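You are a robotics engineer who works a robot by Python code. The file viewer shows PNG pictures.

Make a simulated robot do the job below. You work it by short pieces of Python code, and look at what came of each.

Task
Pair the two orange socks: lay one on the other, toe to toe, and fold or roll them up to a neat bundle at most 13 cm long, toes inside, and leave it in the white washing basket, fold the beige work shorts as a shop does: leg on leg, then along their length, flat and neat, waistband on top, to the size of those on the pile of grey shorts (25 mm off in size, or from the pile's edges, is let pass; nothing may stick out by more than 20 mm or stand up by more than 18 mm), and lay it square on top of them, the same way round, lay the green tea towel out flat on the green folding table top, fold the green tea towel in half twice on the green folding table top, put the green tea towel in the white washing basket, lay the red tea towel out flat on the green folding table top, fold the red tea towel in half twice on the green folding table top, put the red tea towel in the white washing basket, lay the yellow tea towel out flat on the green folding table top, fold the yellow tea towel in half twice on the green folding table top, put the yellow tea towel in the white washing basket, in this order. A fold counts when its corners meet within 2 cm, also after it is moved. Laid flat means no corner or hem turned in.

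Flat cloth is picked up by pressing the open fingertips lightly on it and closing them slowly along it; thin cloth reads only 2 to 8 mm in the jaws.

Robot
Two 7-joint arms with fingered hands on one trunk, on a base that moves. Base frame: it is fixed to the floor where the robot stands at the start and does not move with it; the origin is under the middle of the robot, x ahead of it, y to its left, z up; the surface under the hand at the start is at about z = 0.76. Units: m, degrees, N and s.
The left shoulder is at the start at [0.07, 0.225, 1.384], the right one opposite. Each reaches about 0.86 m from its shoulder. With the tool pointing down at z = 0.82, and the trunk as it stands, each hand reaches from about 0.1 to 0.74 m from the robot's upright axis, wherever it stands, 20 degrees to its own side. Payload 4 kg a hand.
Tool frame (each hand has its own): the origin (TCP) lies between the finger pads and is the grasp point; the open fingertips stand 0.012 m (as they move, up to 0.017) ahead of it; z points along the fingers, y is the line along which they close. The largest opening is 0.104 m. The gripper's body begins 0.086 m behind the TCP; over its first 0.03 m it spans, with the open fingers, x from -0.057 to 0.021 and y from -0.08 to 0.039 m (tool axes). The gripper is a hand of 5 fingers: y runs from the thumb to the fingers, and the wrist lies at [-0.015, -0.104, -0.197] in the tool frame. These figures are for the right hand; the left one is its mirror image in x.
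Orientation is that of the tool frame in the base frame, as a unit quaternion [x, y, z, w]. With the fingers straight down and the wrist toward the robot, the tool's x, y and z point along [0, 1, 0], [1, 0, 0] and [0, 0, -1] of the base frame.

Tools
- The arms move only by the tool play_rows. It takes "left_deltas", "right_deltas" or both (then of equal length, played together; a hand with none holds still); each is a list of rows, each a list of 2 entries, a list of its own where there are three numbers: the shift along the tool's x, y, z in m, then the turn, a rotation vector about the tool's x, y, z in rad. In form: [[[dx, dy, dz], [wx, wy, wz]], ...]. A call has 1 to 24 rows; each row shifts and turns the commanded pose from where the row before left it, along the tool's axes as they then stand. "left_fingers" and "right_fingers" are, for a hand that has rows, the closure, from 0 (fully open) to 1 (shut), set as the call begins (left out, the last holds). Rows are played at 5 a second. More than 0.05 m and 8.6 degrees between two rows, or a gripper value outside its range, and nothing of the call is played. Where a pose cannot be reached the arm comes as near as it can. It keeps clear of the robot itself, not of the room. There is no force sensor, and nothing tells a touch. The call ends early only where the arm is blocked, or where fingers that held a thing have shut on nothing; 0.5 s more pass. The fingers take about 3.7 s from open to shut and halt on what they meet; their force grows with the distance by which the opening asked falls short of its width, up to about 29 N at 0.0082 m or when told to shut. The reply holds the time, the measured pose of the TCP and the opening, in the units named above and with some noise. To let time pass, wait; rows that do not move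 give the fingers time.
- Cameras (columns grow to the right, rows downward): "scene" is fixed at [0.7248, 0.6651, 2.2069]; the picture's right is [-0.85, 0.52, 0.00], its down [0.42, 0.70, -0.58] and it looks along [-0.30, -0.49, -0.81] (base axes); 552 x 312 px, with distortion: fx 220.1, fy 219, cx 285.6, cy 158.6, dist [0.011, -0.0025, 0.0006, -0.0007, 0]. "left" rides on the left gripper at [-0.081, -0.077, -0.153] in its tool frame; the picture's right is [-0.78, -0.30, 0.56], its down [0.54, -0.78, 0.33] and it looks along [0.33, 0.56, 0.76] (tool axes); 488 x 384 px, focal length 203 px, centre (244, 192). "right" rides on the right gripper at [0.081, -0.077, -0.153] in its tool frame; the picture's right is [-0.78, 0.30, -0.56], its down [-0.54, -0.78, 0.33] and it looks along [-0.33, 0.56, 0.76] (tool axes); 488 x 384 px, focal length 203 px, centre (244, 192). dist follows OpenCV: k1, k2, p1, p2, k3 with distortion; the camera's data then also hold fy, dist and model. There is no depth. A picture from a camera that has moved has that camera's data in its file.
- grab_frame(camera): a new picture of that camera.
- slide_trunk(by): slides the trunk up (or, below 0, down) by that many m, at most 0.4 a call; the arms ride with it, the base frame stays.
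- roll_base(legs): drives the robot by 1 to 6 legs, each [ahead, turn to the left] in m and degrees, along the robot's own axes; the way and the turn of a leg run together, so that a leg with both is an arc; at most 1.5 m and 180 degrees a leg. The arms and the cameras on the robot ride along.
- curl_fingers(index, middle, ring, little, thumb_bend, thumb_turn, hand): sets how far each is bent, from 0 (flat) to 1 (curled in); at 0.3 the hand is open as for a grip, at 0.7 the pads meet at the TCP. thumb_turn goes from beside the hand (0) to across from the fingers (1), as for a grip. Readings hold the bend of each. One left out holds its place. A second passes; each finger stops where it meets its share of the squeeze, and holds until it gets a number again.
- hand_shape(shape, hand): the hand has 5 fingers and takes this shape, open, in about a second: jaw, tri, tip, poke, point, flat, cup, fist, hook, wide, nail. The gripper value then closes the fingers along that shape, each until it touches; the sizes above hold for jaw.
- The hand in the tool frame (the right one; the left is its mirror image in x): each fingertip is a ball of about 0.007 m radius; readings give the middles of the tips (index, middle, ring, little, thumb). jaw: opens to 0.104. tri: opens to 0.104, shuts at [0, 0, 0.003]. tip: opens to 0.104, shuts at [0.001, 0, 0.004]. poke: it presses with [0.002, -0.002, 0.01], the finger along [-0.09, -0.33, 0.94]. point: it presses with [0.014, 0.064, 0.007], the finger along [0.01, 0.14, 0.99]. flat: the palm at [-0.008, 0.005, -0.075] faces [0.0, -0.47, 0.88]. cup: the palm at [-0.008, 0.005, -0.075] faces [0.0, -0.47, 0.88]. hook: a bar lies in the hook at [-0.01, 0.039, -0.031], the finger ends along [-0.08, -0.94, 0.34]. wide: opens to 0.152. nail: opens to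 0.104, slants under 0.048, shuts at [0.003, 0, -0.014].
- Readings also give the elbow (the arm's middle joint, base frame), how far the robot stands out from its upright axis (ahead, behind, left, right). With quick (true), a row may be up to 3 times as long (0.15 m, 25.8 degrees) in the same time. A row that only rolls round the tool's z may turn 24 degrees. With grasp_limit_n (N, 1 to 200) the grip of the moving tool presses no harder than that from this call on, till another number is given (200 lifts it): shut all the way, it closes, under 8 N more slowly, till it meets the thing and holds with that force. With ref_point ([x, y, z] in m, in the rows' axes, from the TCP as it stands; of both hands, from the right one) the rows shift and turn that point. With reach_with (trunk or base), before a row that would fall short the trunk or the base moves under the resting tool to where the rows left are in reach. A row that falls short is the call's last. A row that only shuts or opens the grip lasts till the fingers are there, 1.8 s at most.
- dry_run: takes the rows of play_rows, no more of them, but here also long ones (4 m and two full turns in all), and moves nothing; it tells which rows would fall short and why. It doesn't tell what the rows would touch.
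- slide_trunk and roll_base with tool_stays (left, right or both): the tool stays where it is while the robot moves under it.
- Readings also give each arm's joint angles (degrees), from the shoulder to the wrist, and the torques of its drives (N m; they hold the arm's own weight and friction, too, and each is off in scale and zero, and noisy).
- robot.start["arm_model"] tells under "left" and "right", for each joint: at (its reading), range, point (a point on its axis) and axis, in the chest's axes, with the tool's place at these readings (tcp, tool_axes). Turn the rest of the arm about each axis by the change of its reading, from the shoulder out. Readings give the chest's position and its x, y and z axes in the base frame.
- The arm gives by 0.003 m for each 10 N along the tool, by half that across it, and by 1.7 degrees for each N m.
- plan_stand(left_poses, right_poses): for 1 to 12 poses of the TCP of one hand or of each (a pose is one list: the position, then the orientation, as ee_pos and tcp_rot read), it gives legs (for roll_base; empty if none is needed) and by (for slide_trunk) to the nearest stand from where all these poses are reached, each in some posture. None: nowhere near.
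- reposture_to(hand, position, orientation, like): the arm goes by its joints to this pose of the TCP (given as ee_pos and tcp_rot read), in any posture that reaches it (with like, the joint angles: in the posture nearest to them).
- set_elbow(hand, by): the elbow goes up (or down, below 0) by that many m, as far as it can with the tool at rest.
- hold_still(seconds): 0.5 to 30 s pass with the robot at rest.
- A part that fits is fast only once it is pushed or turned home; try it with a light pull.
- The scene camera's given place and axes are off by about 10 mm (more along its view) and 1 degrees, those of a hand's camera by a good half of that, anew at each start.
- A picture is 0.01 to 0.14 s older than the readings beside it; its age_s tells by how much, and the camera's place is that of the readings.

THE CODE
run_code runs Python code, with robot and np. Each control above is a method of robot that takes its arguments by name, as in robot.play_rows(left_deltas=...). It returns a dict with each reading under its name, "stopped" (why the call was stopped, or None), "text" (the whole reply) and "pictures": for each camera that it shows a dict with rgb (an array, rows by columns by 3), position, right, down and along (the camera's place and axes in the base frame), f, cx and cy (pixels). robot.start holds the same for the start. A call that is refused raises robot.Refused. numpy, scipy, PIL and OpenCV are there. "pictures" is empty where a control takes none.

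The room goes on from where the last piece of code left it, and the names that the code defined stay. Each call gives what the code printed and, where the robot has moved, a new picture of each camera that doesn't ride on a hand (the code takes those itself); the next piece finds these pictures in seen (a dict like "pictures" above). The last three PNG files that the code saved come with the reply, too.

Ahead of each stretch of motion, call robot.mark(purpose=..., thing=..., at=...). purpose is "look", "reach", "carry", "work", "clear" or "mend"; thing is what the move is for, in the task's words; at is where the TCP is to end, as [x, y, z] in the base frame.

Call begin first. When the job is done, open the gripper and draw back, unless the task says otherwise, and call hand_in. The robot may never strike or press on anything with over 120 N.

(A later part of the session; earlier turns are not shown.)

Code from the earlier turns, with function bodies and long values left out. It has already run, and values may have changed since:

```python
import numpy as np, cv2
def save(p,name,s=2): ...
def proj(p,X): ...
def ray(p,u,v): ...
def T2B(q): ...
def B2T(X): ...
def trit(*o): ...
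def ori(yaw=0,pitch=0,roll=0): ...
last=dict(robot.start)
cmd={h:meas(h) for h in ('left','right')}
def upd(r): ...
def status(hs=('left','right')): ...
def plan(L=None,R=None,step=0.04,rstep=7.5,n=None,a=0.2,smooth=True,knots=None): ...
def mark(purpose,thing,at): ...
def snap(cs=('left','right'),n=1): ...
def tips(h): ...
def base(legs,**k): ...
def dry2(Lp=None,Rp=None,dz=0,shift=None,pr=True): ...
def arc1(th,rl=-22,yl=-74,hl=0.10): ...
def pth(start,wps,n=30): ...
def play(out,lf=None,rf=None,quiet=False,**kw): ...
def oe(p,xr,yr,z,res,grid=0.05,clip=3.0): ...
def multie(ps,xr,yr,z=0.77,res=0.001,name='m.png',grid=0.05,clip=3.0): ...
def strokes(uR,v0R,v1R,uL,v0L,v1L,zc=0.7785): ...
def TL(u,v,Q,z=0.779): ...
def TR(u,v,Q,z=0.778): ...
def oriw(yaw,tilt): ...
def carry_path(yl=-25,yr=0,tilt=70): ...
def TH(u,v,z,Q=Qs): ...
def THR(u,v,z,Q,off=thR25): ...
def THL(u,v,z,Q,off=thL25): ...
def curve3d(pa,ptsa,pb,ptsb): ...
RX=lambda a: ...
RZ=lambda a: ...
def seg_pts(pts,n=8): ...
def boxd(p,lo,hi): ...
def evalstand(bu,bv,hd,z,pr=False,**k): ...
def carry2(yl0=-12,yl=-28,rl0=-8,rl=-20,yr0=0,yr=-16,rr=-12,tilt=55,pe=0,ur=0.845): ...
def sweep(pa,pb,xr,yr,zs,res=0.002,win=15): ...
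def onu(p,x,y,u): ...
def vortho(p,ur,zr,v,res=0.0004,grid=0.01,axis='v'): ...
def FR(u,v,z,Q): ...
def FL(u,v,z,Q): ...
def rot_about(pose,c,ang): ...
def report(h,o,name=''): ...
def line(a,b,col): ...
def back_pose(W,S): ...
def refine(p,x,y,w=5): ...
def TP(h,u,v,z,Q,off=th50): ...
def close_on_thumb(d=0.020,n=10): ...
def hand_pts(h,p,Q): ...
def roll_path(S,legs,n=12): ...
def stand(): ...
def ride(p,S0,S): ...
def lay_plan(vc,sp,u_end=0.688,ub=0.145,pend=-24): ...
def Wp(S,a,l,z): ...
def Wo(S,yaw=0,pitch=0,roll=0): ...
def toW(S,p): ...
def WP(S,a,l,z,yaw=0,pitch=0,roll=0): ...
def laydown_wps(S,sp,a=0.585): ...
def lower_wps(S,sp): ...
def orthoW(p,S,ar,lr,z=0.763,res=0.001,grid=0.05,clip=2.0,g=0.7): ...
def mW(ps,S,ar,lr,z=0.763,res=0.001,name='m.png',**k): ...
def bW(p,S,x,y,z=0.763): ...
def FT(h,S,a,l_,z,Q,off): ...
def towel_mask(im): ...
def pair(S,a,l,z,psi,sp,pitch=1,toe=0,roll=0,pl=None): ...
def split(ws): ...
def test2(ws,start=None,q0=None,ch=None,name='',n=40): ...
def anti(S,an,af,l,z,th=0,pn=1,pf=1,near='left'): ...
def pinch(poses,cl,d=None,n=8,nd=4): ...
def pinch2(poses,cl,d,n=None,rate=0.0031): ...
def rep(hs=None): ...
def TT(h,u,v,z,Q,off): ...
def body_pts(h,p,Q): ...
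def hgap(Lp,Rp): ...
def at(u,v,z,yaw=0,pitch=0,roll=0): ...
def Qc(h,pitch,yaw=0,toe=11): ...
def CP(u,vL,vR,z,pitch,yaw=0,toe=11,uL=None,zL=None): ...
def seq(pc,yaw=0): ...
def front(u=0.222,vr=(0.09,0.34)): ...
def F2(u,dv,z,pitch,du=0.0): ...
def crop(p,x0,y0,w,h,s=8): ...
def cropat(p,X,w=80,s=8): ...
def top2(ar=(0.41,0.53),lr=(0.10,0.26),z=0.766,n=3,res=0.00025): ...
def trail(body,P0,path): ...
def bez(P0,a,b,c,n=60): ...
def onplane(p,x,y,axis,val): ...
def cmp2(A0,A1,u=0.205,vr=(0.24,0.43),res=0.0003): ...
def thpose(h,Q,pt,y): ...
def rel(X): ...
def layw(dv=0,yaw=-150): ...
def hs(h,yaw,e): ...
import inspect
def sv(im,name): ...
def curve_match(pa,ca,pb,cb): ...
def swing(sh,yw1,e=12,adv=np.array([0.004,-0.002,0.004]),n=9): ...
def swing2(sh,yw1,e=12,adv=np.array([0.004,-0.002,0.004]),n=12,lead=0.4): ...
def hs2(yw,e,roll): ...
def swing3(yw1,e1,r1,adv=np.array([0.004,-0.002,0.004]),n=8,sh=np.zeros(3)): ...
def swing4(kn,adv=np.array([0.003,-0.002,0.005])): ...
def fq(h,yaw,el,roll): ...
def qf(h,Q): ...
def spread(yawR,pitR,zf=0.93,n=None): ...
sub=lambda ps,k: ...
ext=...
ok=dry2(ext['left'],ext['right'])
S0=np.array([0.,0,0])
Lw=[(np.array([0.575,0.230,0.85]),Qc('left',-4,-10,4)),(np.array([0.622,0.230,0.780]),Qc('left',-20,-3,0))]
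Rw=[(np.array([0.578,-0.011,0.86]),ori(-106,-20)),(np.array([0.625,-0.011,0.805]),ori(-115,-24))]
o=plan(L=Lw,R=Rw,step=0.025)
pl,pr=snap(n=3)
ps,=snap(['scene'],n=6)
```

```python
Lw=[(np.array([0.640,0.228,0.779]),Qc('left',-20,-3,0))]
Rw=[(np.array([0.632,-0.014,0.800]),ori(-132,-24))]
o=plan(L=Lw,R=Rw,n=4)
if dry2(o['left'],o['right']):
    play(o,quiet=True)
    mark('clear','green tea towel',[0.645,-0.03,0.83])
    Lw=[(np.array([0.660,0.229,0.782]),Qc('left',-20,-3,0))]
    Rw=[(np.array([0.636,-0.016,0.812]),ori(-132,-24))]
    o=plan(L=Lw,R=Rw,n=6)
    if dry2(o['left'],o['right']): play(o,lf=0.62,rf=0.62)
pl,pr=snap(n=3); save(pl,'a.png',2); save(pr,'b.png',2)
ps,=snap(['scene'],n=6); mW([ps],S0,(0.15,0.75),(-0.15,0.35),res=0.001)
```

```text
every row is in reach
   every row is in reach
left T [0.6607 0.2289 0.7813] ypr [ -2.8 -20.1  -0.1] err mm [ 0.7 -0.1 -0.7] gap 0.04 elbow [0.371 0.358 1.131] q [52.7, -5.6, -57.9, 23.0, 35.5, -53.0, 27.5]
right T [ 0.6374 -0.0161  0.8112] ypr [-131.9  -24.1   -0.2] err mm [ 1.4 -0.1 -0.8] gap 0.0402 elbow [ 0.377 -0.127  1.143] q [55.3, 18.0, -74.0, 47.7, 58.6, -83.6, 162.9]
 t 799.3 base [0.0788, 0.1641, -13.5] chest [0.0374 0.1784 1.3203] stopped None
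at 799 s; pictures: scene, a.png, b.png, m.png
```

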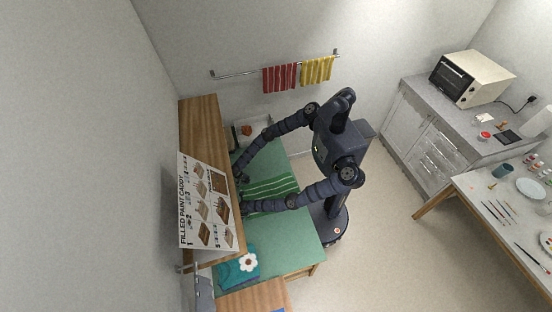

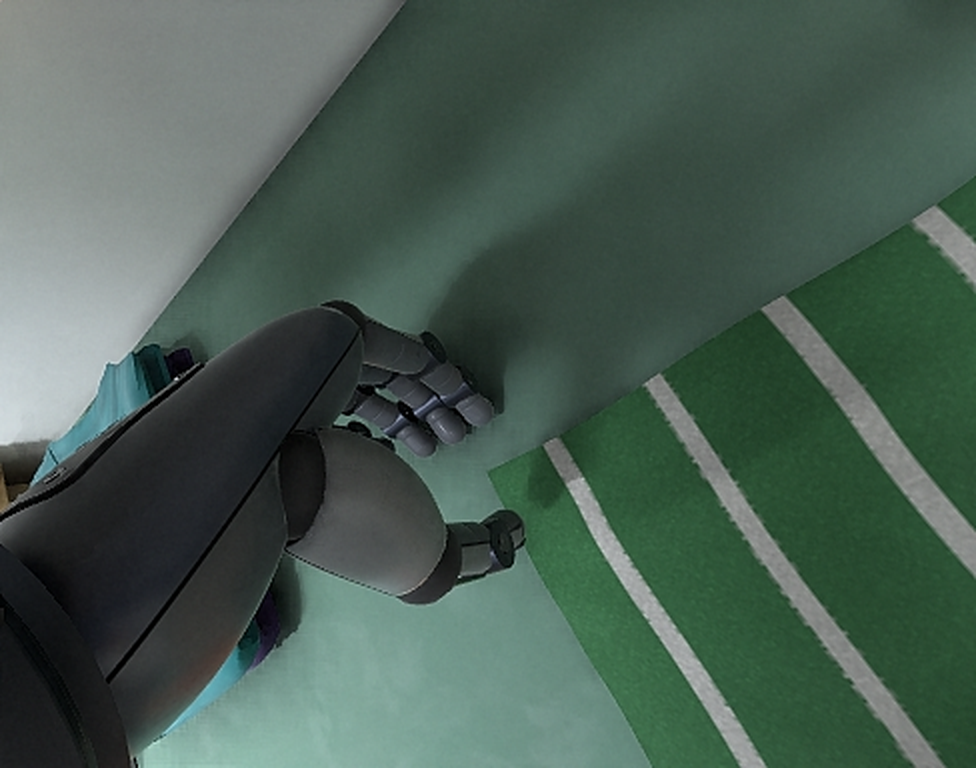

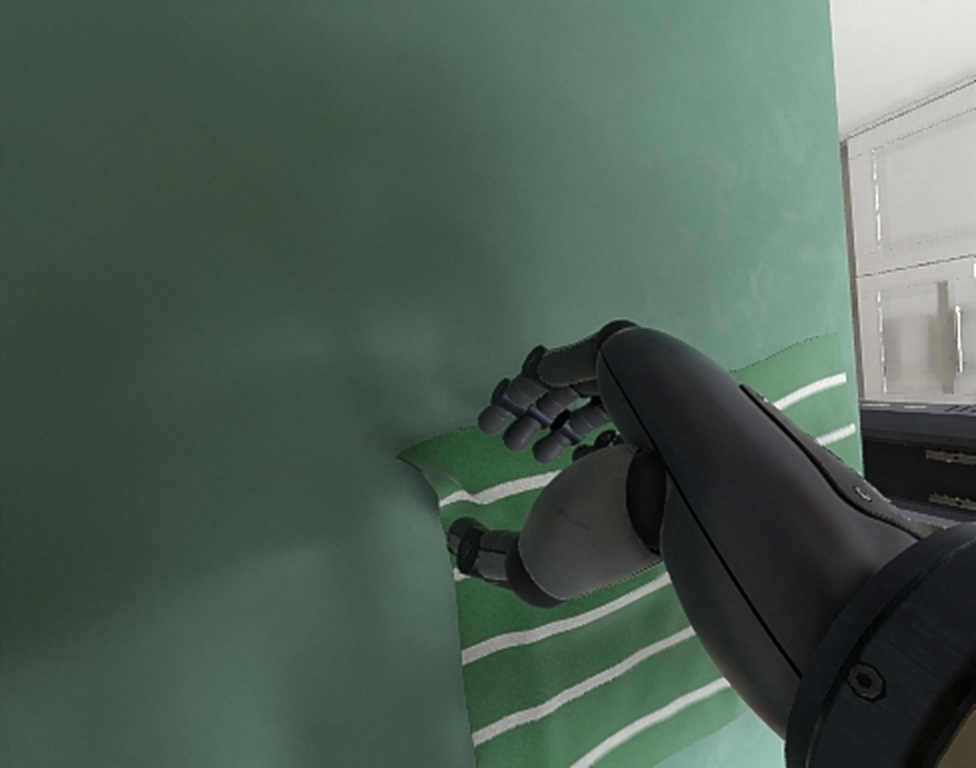

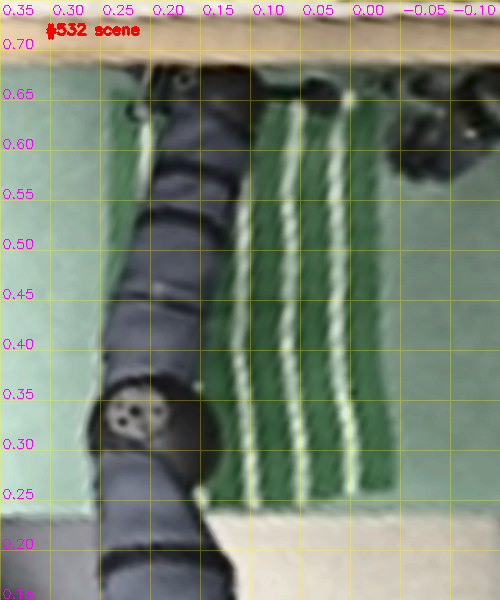

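```python
Lw=[(np.array([0.645,0.232,0.82]),Qc('left',-14,-3,0)),(np.array([0.56,0.235,0.885]),Qc('left',5,-3,4)),(np.array([0.47,0.225,0.89]),Qc('left',24,0,8))]
Rw=[(np.array([0.61,-0.02,0.85]),ori(-105,-20)),(np.array([0.545,-0.03,0.89]),ori(-50,0)),(np.array([0.47,-0.035,0.89]),Qc('right',24,0,8))]
o=plan(L=Lw,R=Rw,rstep=8.3,knots=[0,0.2,0.6,1])
print(len(o['left']),hgap(o['left'],o['right']))
mark('reach','green tea towel',[0.295,-0.035,0.89])
if dry2(o['left'],o['right']):
    play(o,lf=0.6,rf=0.6,quiet=True); base([[-0.175,0]])
pl,pr=snap(n=3); ps,=snap(['scene'],n=6)
mW([pl,pr,ps],S0,(0.18,0.72),(-0.10,0.30),res=0.001)
```

```text
22 0.07233658639664424
   every row is in reach
left T [0.2984 0.2233 0.8888] ypr [ 0.2 24.  -7.8] err mm [0. 0. 0.] gap 0.0416 elbow [0.013 0.555 1.039] q [15.3, 30.6, -70.1, 114.7, -34.0, -67.5, 84.4]
right T [ 0.2987 -0.0369  0.8889] ypr [-0.1 23.9  8.1] err mm [0. 0. 0.] gap 0.0416 elbow [ 0.092 -0.32   1.217] q [59.1, 59.1, -122.2, 120.6, -34.7, -64.8, 126.6]
 t 806.1 base [-0.0864, 0.2037, -13.5] chest [-0.1347  0.1764  1.3202] stopped None
base T [-0.134  0.176] 0.8000000000000007
at 806 s; pictures: scene, m.png
```

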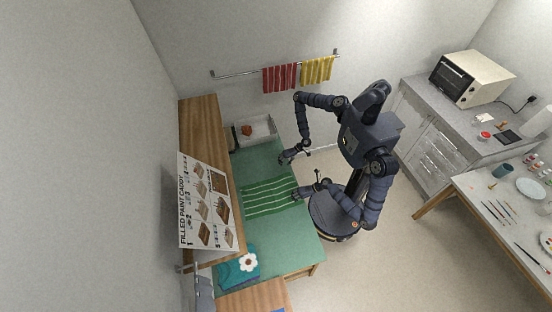

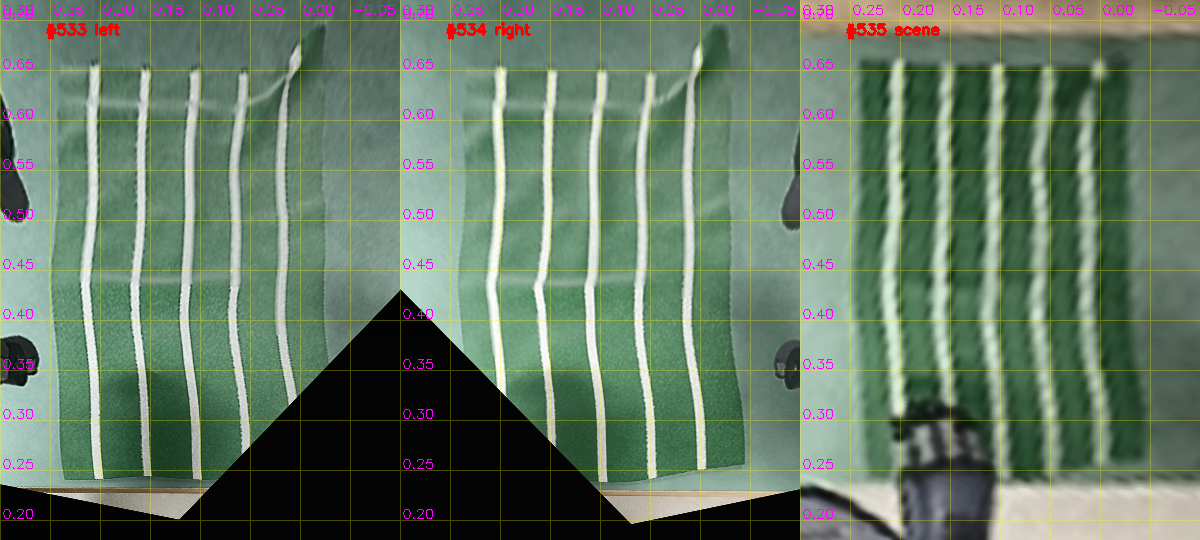

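```python
sv(cropat(pr,[0.65,-0.01,0.77],70,10),'a.png') if False else None
print('far right corner',[np.round(proj(p,T2B([0.665,-0.022,0.775])),0) for p in (pl,pr)])
QLc,QRc=Qc('left',58,0,13),Qc('right',58,0,13)
vL,vR=0.214,-0.022
Lw=[(np.array([0.240,vL+0.004,0.825]),Qc('left',46,0,12)),(np.array([0.226,vL,0.765]),QLc),(np.array([0.240,vL,0.747]),QLc)]
Rw=[(np.array([0.243,vR-0.006,0.825]),Qc('right',46,0,12)),(np.array([0.232,vR,0.765]),QRc),(np.array([0.250,vR,0.747]),QRc)]
o=plan(L=Lw,R=Rw,step=0.03)
print(len(o['left']),hgap(o['left'],o['right']))
mark('reach','green tea towel',[0.25,vR,0.747])
if dry2(o['left'],o['right']): play(o,lf=0.28,rf=0.28)
for h in cmd: print(h,tips(h).round(4))
pl,pr=snap(n=3); save(pl,'a.png',2); save(pr,'b.png',2)
```

```text
far right corner [array([343., 104.]), array([229., 159.])]
9 0.0986459144694868
   every row is in reach
left T [0.2396 0.2134 0.7474] ypr [  0.   58.  -13.2] err mm [-0.4 -0.6  0.4] gap 0.074 elbow [-0.031  0.464  0.997] q [6.5, 14.2, -84.2, 56.3, -101.2, -77.2, 147.4]
right T [ 0.2492 -0.0215  0.7473] ypr [ 0.3 58.2 12.8] err mm [-0.8  0.5  0.3] gap 0.074 elbow [ 0.04  -0.2    1.045] q [21.9, 30.8, -115.0, 61.3, -78.8, -93.1, 160.8]
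 t 808.4 base [-0.0864, 0.2037, -13.5] chest [-0.136   0.1765  1.3198] stopped None
left [[0.2647 0.2071 0.7831]
 [0.2684 0.2227 0.7813]
 [0.2677 0.2402 0.7811]
 [0.2604 0.2581 0.7883]
 [0.2177 0.2125 0.707 ]]
right [[ 0.2752 -0.0151  0.7831]
 [ 0.2784 -0.0311  0.7816]
 [ 0.2779 -0.0475  0.7814]
 [ 0.2695 -0.0652  0.784 ]
 [ 0.2269 -0.0204  0.7064]]
at 808 s; pictures: scene, a.png, b.png
```

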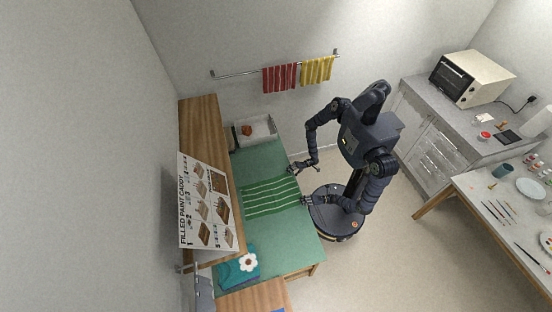

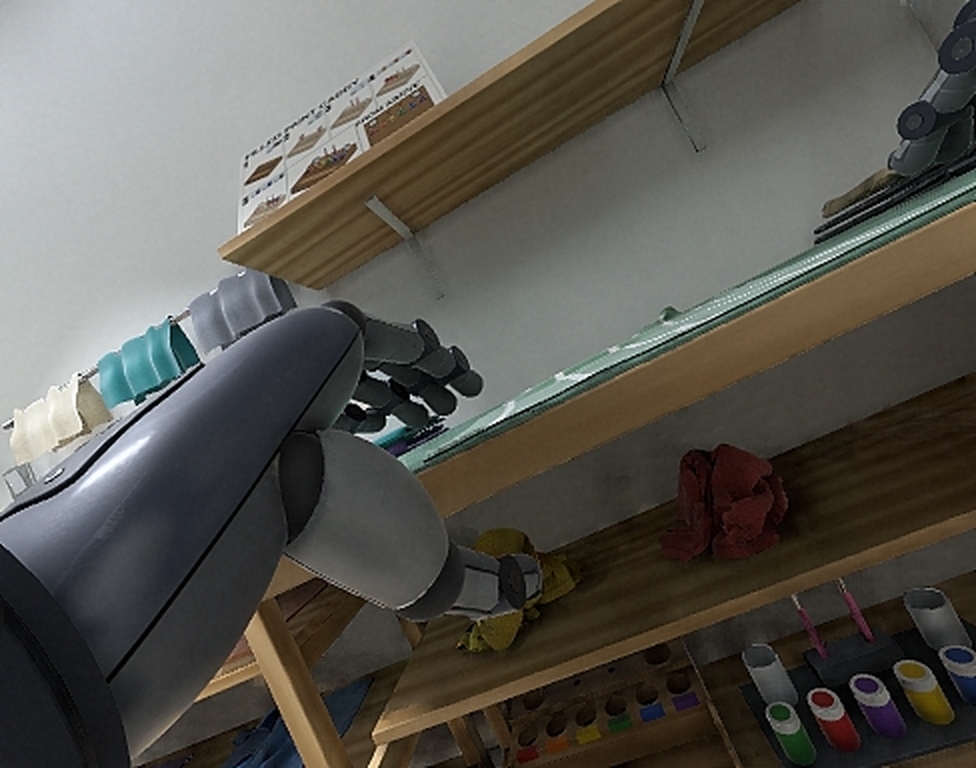

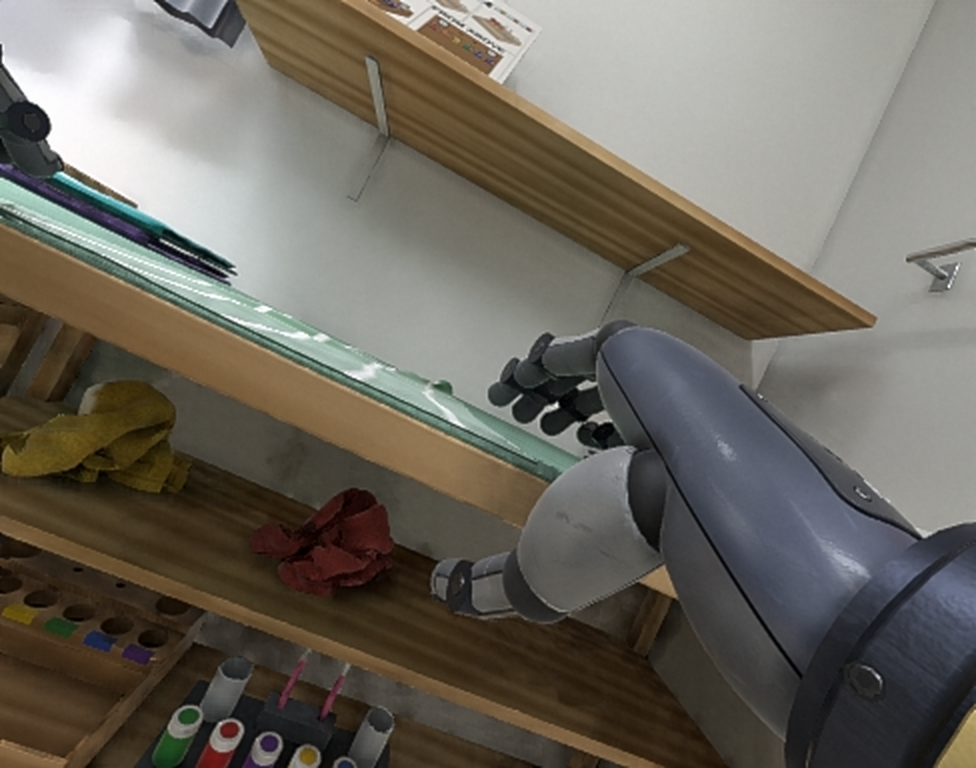

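```python
tb={h:np.array(last[h+'_joint torques']) for h in cmd}
pL=cmd['left'][0]; pR=cmd['right'][0]
Lw=[(pL+[0.008,-0.001,-0.006],QLc),(pL+[0.009,-0.001,-0.0155],QLc)]
Rw=[(pR+[0.012,0.001,-0.006],QRc),(pR+[0.014,0.001,-0.0155],QRc)]
o=plan(L=Lw,R=Rw,n=4)
mark('work','green tea towel',Rw[-1][0])
if dry2(o['left'],o['right']): play(o,quiet=True)
rep()
for h in cmd: print(np.array(last[h+'_fingertips']))
```

```text
every row is in reach
left F [ 1.3 -1.8 -2.9] dz mm 1.4 [[0.2735, 0.207, 0.7687], [0.2762, 0.2227, 0.7675], [0.2265, 0.2124, 0.6925]]
right F [-0.1  0.7 -1.3] dz mm 0.9 [[0.2891, -0.0149, 0.7682], [0.292, -0.0306, 0.7667], [0.241, -0.0203, 0.6915]]
[[-0.0056  0.0436  0.0037]
 [ 0.0104  0.0441  0.003 ]
 [ 0.0281  0.0454 -0.0001]
 [ 0.0426  0.0457 -0.0142]
 [-0.0002 -0.0459  0.0029]]
[[ 0.0054  0.0441  0.0045]
 [-0.0106  0.0443  0.0042]
 [-0.0269  0.044   0.0004]
 [-0.0422  0.0418 -0.0119]
 [ 0.0006 -0.0465  0.0028]]
at 810 s; pictures: scene
```

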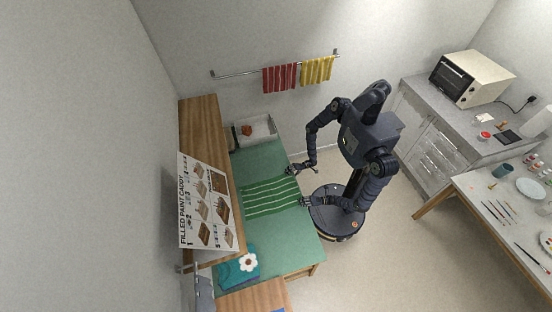

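```python
pL=cmd['left'][0]; pR=cmd['right'][0]
Lw=[(pL+[-0.002,0,-0.0005],QLc),(pL+[-0.037,0.001,-0.0005],QLc)]
Rw=[(pR+[-0.003,0,-0.0015],QRc),(pR+[-0.053,0.001,-0.0015],QRc)]
o=plan(L=Lw,R=Rw,n=7,knots=[0,0.12,1])
mark('work','green tea towel',Rw[-1][0])
if dry2(o['left'],o['right']): play(o,quiet=True)
rep()
pl,pr=snap(n=3); save(pl,'a.png',2); save(pr,'b.png',2)
ps,=snap(['scene'],n=6); mW([ps],S0,(0.15,0.75),(-0.15,0.35),res=0.001)
```

```text
every row is in reach
left F [-2.6 -0.6 -3.1] dz mm 1.4 [[0.2364, 0.2076, 0.7682], [0.2392, 0.2234, 0.767], [0.1895, 0.2131, 0.692]]
right F [-4.6  0.9 -4.4] dz mm 1.1 [[0.2372, -0.014, 0.7689], [0.2404, -0.0308, 0.7664], [0.1895, -0.0195, 0.6901]]
at 812 s; pictures: scene, a.png, b.png, m.png
```

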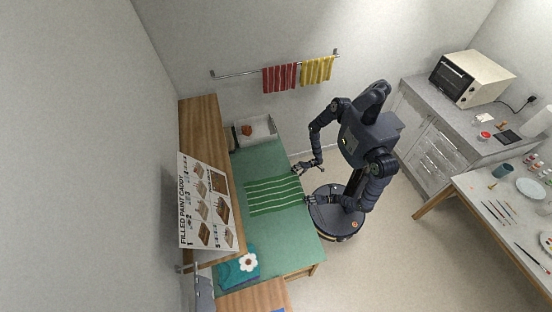

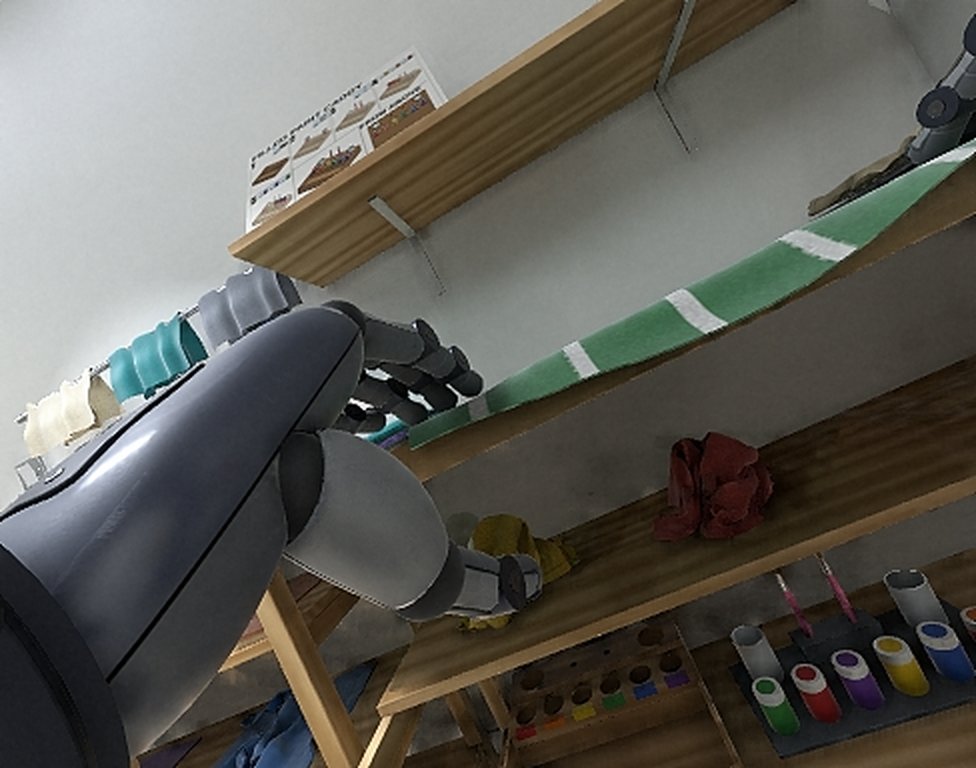

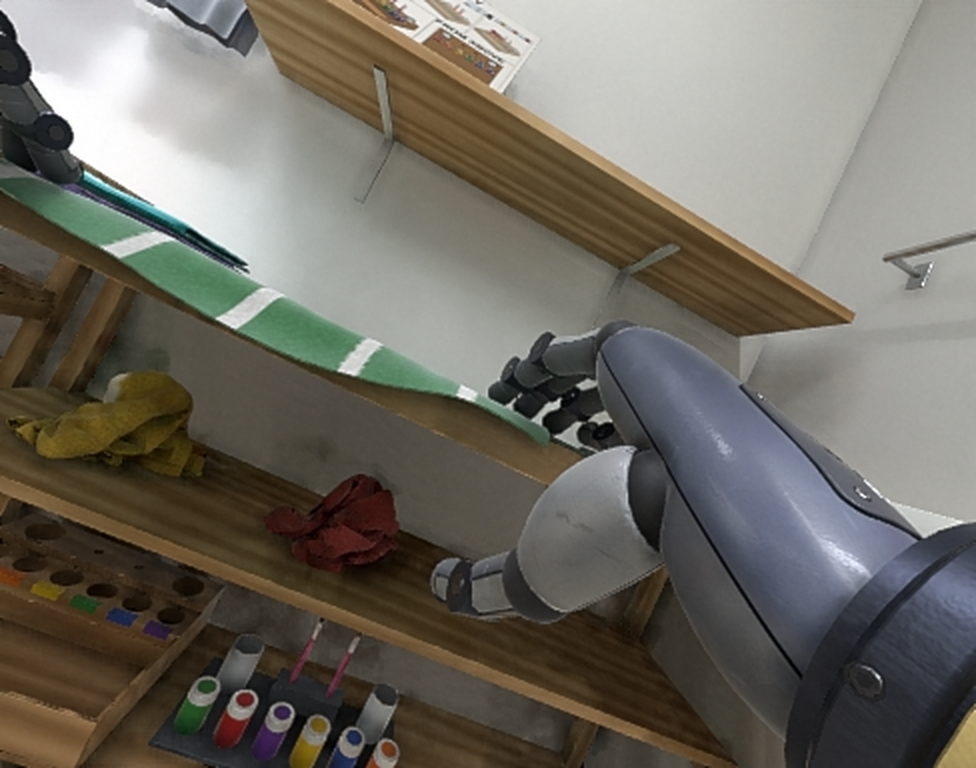

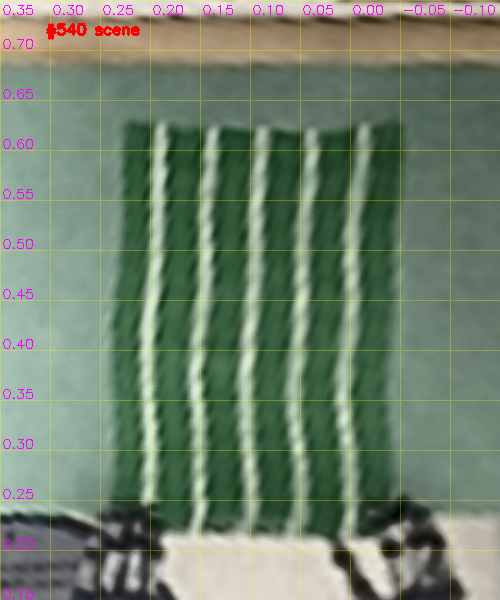

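```python
def clamp_rows(h,uf=0.222,zf=0.7635,d=0.037,n=14,dv=0):
    p,Q=cmd[h]; fin=np.array([uf,p[1]+dv,zf]); out=[]
    for i in range(1,n+1):
        q=fin-Q[:,1]*max(0,d-0.0031*i)+np.array([0,0,0.0025])*min(1,max(0,(n-2-i)/3))
        if i==1: q[0]=p[0]-0.001
        if i==2: q[0]=(q[0]+p[0])/2
        out.append((q,Q))
    return out
o={h:clamp_rows(h) for h in cmd}
mark('reach','green tea towel',o['right'][-1][0])
if dry2(o['left'],o['right']):
    try: play(o,lf=1.0,rf=1.0)
    except RuntimeError as e: print(e)
rep()
pl,pr=snap(n=3); sv(np.hstack([crop(pl,190,190,110,90,6),crop(pr,190,190,110,90,6)]),'a.png')
```

```text
every row is in reach
left T [0.2208 0.2142 0.7653] ypr [ -0.1  58.1 -13. ] err mm [-1.2  0.2  1.8] gap 0.0172 elbow [-0.042  0.482  1.001] q [4.5, 17.4, -84.1, 63.8, -101.4, -77.7, 142.8]
right T [ 0.2208 -0.0207  0.7643] ypr [ 0.4 58.3 12.6] err mm [-1.2 -0.7  0.8] gap 0.0222 elbow [ 0.032 -0.216  1.053] q [21.1, 34.0, -116.0, 68.6, -80.3, -96.1, 156.4]
 t 815.0 base [-0.0864, 0.2037, -13.5] chest [-0.1365  0.1765  1.3208] stopped None
left F [-0.6  0.1 -1.6] dz mm 1.8 [[0.224, 0.2069, 0.7654], [0.2486, 0.2236, 0.8], [0.2179, 0.2126, 0.7533]]
right F [-2.1  0.1 -1.9] dz mm 0.8 [[0.2234, -0.0135, 0.7642], [0.2496, -0.031, 0.7996], [0.2166, -0.0206, 0.7514]]
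at 815 s; pictures: scene, a.png
```

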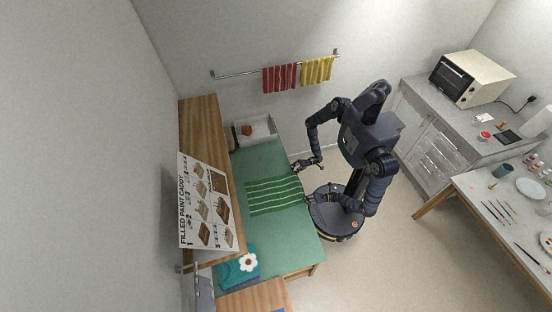

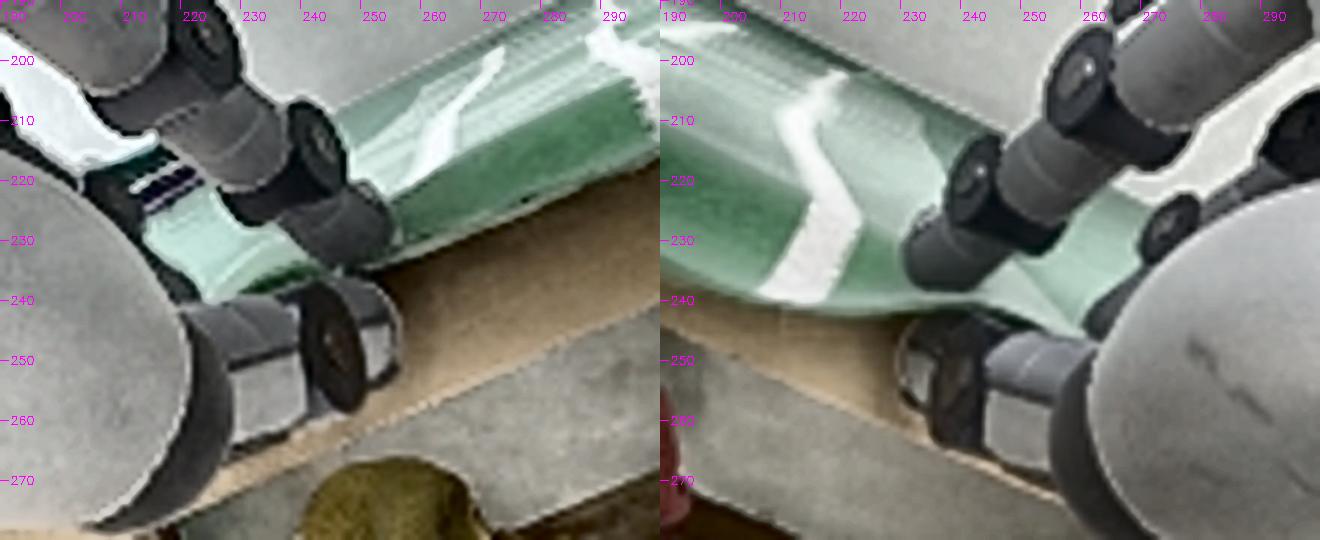

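```python
for h in cmd: print(np.array(last[h+'_fingertips']))
print([k for k in last if 'left' in k])
o={h:[(cmd[h][0]+[-0.0005,0,0.001],cmd[h][1])]*4 for h in cmd}
try: play(o,lf=1.0,rf=1.0)
except RuntimeError as e: print(e)
for h in cmd: print(np.array(last[h+'_fingertips']))
```

```text
[[-0.0065  0.0018  0.0042]
 [ 0.0104  0.0441  0.003 ]
 [ 0.0285  0.006   0.    ]
 [ 0.0431  0.002  -0.0111]
 [-0.0007 -0.0118  0.0041]]
[[ 0.0065  0.0013  0.0039]
 [-0.0115  0.0451  0.0035]
 [-0.0265  0.0056  0.0009]
 [-0.0429  0.0434 -0.0128]
 [-0.0006 -0.0131  0.0032]]
['left_ee_pos', 'left_tcp_rot', 'left_finger_gap', 'left_shape', 'left_bend', 'left_fingertips', 'left_joint angles', 'left_joint torques', 'left_elbow', 'trunk travel left (down, up)', "left joints allow a turn about the tool's z of", 'stopped in row 4 (left hand)', 'left hand out of reach, approached as far as the arm can']
left T [0.2209 0.2126 0.765 ] ypr [  0.2  58.  -13.5] err mm [-0.6 -1.4  0.5] gap 0.004 elbow [-0.042  0.481  1.001] q [4.5, 17.3, -84.2, 63.8, -101.3, -77.5, 143.0]
right T [ 0.2211 -0.0186  0.7647] ypr [ 0.3 58.1 12.9] err mm [-0.4  1.4  0.2] gap 0.012 elbow [ 0.032 -0.216  1.053] q [21.1, 33.9, -116.0, 68.9, -80.3, -96.0, 156.3]
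 t 817.5 base [-0.0864, 0.2037, -13.5] chest [-0.136   0.1766  1.3208] stopped None
[[-0.0066  0.0036  0.0051]
 [ 0.0107  0.028   0.0027]
 [ 0.0271  0.0083 -0.0006]
 [ 0.0431  0.0134 -0.0122]
 [ 0.0063  0.0088 -0.0011]]
[[ 0.006   0.005   0.0052]
 [-0.0106  0.0432  0.0039]
 [-0.0264  0.0142 -0.0005]
 [-0.0429  0.0434 -0.0128]
 [-0.0021 -0.0058  0.0044]]
at 818 s; pictures: scene
```

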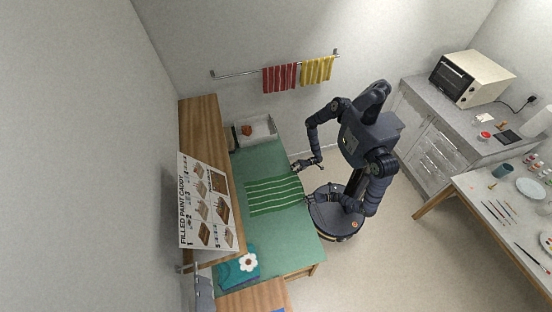

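```python
print(last['left_bend'],last['right_bend'])
pl,pr=snap(n=3); sv(np.hstack([crop(pl,170,160,120,120,6),crop(pr,200,160,120,120,6)]),'a.png')
r=upd(robot.grab_frame(camera='left')) if False else None
```

```text
[0.68, 0.55, 0.7, 0.67, 0.7, 1.0] [0.67, 0.43, 0.64, 0.44, 0.73, 1.0]
at 818 s; pictures: a.png
```

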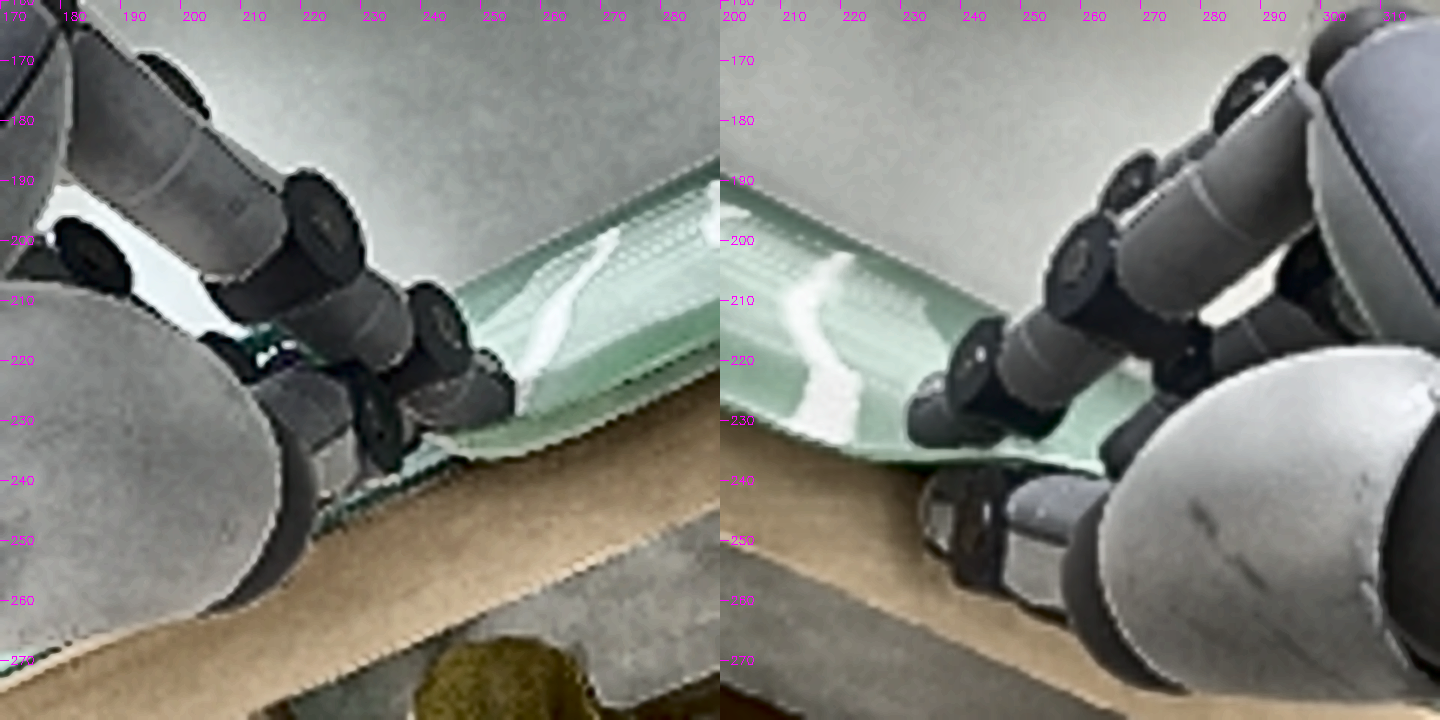

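```python
mark('mend','green tea towel',[0.222,0.214,0.7635])
pL=cmd['left'][0]; pR=cmd['right'][0]
Lw=[(np.array([0.203,0.214,0.770]),QLc),(np.array([0.192,0.214,0.772]),QLc)]
Rw=[(np.array([0.221,-0.020,0.7645]),QRc),(np.array([0.221,-0.020,0.7645]),QRc)]
o=plan(L=Lw,R=Rw,n=7,knots=[0,0.4,1])
if dry2(o['left'],o['right']):
    play(o,lf=0.42,rf=0.42,quiet=True)
    o=plan(L=[(np.array([0.205,0.214,0.764]),QLc),(np.array([0.222,0.214,0.7635]),QLc)],n=3)
    play(o,quiet=True)
for h in cmd: print(np.array(last[h+'_fingertips']))
pl,pr=snap(n=3); sv(np.hstack([crop(pl,180,170,130,120,6),crop(pr,180,170,130,120,6)]),'a.png')
```

```text
every row is in reach
[[-0.0065  0.0362  0.0034]
 [ 0.0118  0.0372  0.0043]
 [ 0.0272  0.0375  0.    ]
 [ 0.0433  0.0386 -0.0138]
 [-0.0002 -0.0382  0.003 ]]
[[ 0.0066  0.0371  0.0037]
 [-0.0118  0.0384  0.0042]
 [-0.0277  0.0378  0.0002]
 [-0.0419  0.0404 -0.0118]
 [-0.0003 -0.0373  0.0033]]
at 820 s; pictures: scene, a.png
```

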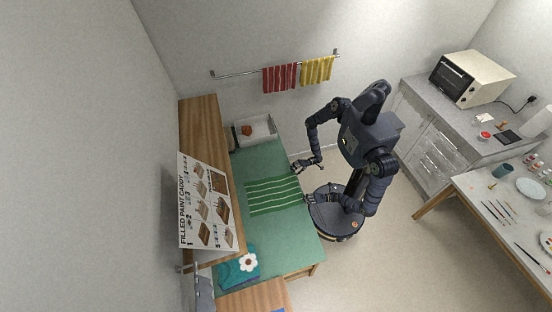

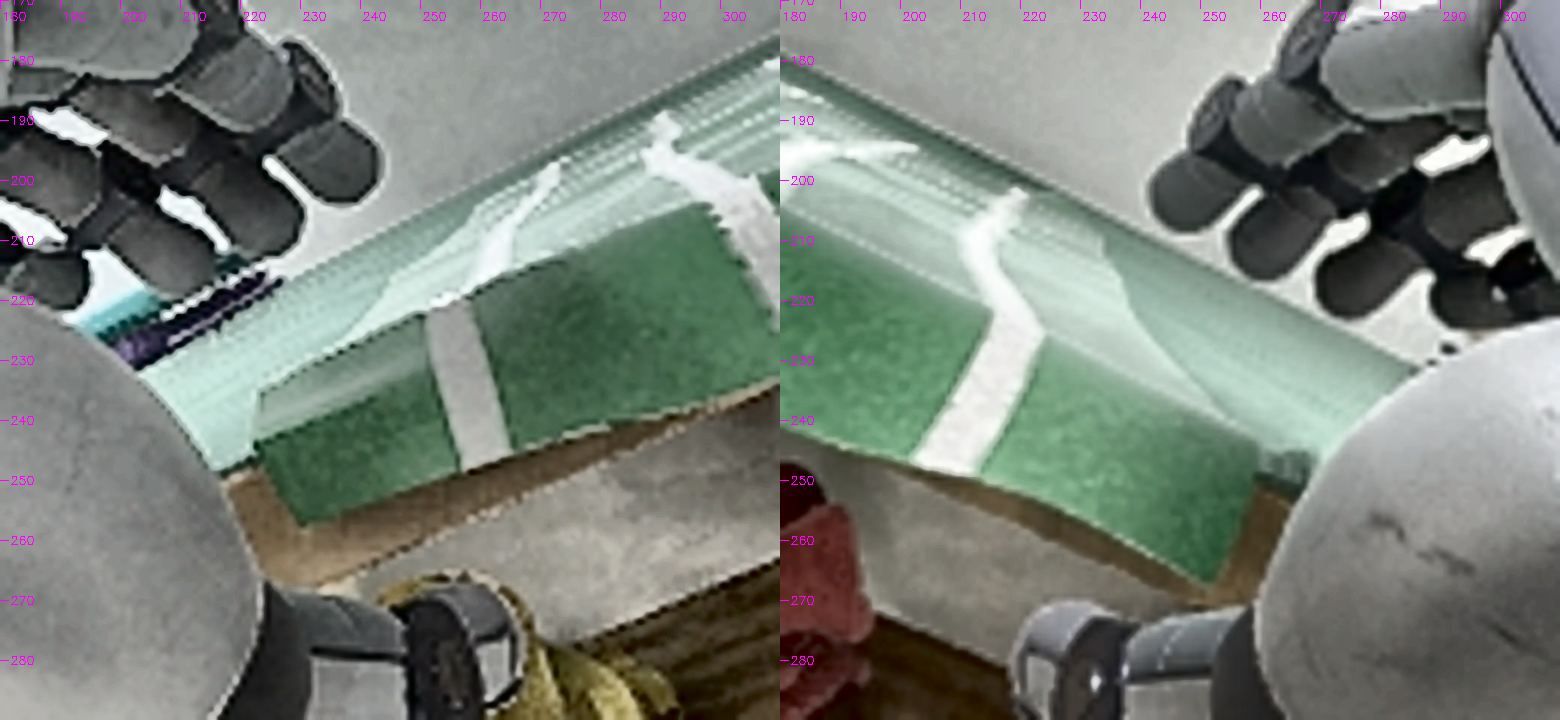

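```python
def onpl(p,x,y,axis,val):
    o=B2T(p['position']); d=B2T(p['position']+ray(p,x,y))-o; return o+d*(val-o[axis])/d[axis]
for nm,p,e,c in (('L side',pl,(222,244),(230,257.5)),('L stripe',pl,(255.5,229),(261,247)),('R side',pr,(259.5,244),(252,267)),('R stripe',pr,(219,224),(207.5,248.5))):
    a=onpl(p,*e,0,0.231); print(nm,a.round(4),onpl(p,*c,1,a[1]).round(4),[onpl(p,*c,0,u).round(4).tolist() for u in (0.21,0.22)])
save(pl,'a.png',2); save(pr,'b.png',2)
```

```text
L side [0.231  0.2375 0.7617] [0.2342 0.2375 0.7467] [[0.21, 0.2284, 0.7521], [0.22, 0.2322, 0.7499]]
L stripe [0.231  0.2031 0.761 ] [0.2174 0.2031 0.7478] [[0.21, 0.2016, 0.7495], [0.22, 0.2037, 0.7471]]
R side [ 0.231  -0.0397  0.7628] [ 0.2214 -0.0397  0.7424] [[0.21, -0.0356, 0.7455], [0.22, -0.0392, 0.7428]]
R stripe [0.231  0.0044 0.7634] [0.2243 0.0044 0.7402] [[0.21, 0.0061, 0.7442], [0.22, 0.0049, 0.7414]]
at 820 s; pictures: a.png, b.png
```

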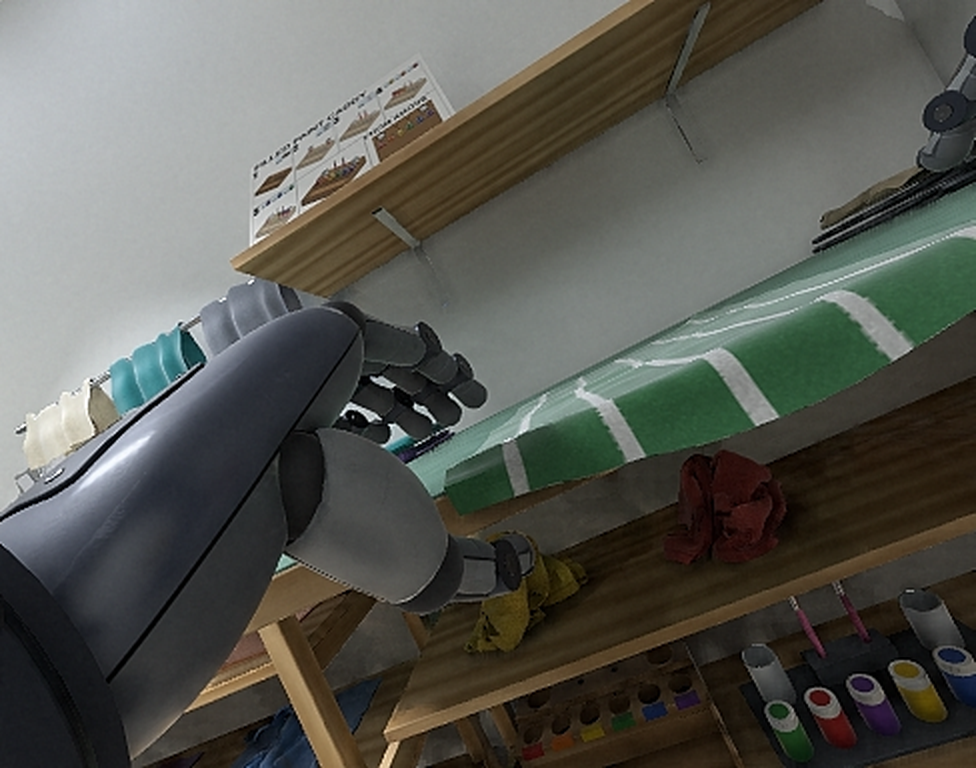

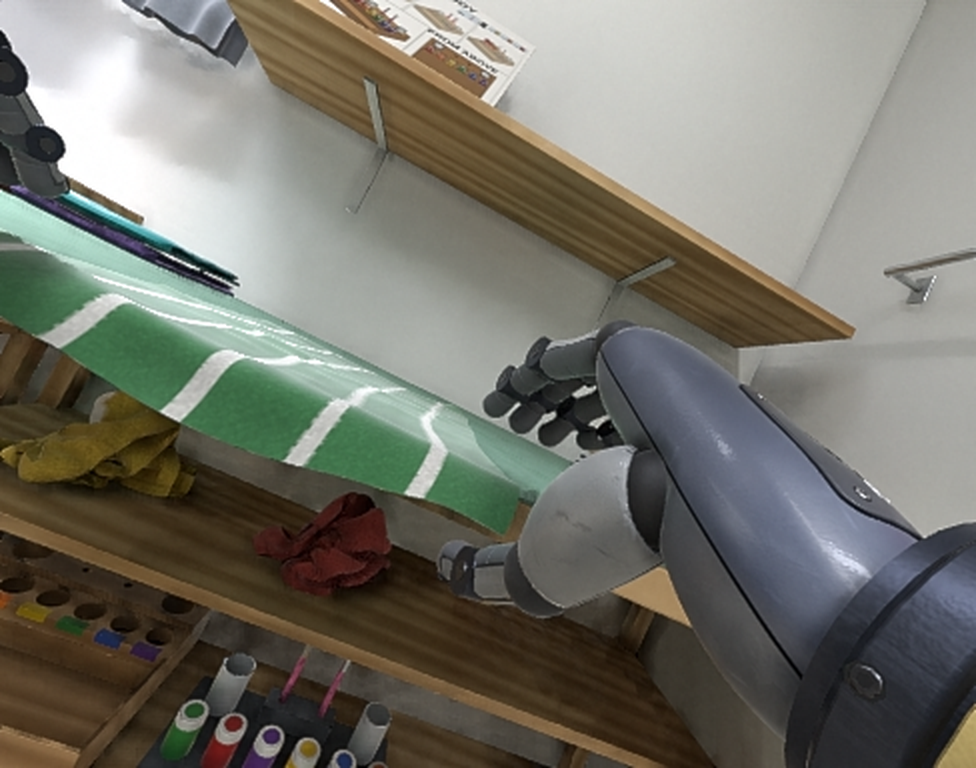

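```python
def scoop(vs,y=-0.038,u=0.2225,z1=0.7565):
    W={h:[thpose(h,cmd[h][1],[u-0.002,vs[h],0.7265],y),thpose(h,cmd[h][1],[u,vs[h],0.738],y),thpose(h,cmd[h][1],[u-0.001,vs[h],z1],y)] for h in vs}
    return plan(L=W.get('left'),R=W.get('right'),n=7,smooth=False)
o=scoop({'left':0.2155,'right':-0.0195})
mark('reach','green tea towel',[0.222,-0.02,0.765])
if dry2(o['left'],o['right']): play(o,quiet=True)
rep()
pl,pr=snap(n=3); sv(np.hstack([crop(pl,190,210,130,100,6),crop(pr,170,210,130,100,6)]),'a.png')
```

```text
every row is in reach
left F [-1.5  1.7  2.2] dz mm 0.5 [[0.2591, 0.2087, 0.8205], [0.2639, 0.2263, 0.8186], [0.2204, 0.215, 0.7569]]
right F [-2.2  0.3  2.6] dz mm 0.2 [[0.2599, -0.0135, 0.8209], [0.2646, -0.0313, 0.8196], [0.2203, -0.0203, 0.7557]]
at 822 s; pictures: scene, a.png
```

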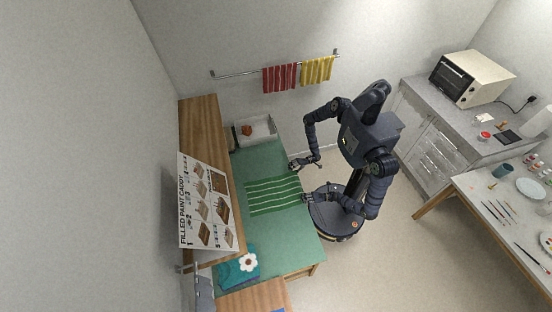

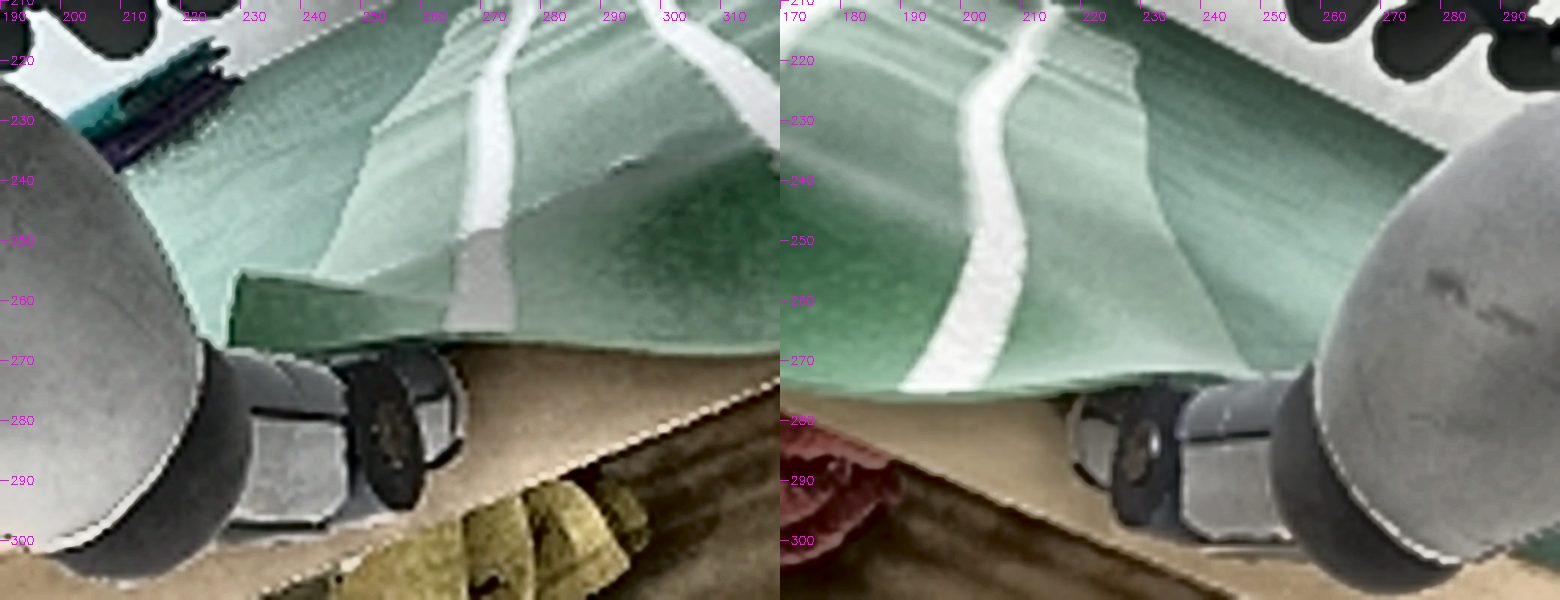

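```python
print(cmd['left'][0],cmd['right'][0])
pinch2({h:cmd[h] for h in cmd},{'left':1.0,'right':1.0},{'left':-0.027,'right':-0.027},n=13)
status()
for h in cmd: print(np.array(last[h+'_fingertips']))
pl,pr=snap(n=3); sv(np.hstack([crop(pl,190,190,110,90,6),crop(pr,190,190,110,90,6)]),'a.png')
```

```text
[0.2392 0.2162 0.7903] [ 0.2392 -0.0202  0.7903]
left T [0.224  0.2161 0.7687] ypr [ -0.1  58.1 -13. ] err mm [-0.9 -0.1  1.3] gap 0.0 elbow [-0.042  0.487  1.002] q [4.5, 18.2, -83.5, 65.3, -101.5, -76.9, 142.3]
right T [ 0.2242 -0.0199  0.7684] ypr [ 0.6 58.3 12.5] err mm [-0.7  0.2  1. ] gap 0.0 elbow [ 0.035 -0.219  1.055] q [21.9, 34.6, -116.3, 70.2, -80.1, -95.9, 155.6]
 t 825.3 base [-0.0864, 0.2037, -13.5] chest [-0.1364  0.1765  1.3202] stopped None
[[-0.0077  0.0054  0.0054]
 [ 0.0114  0.0035  0.0039]
 [ 0.0271  0.      0.0008]
 [ 0.0424  0.0023 -0.0121]
 [ 0.0015 -0.0035  0.0027]]
[[ 0.0071  0.0032  0.0045]
 [-0.0109  0.0042  0.0038]
 [-0.0276  0.0016  0.0012]
 [-0.0421  0.0018 -0.0124]
 [-0.0001 -0.0091  0.0034]]
at 825 s; pictures: scene, a.png
```

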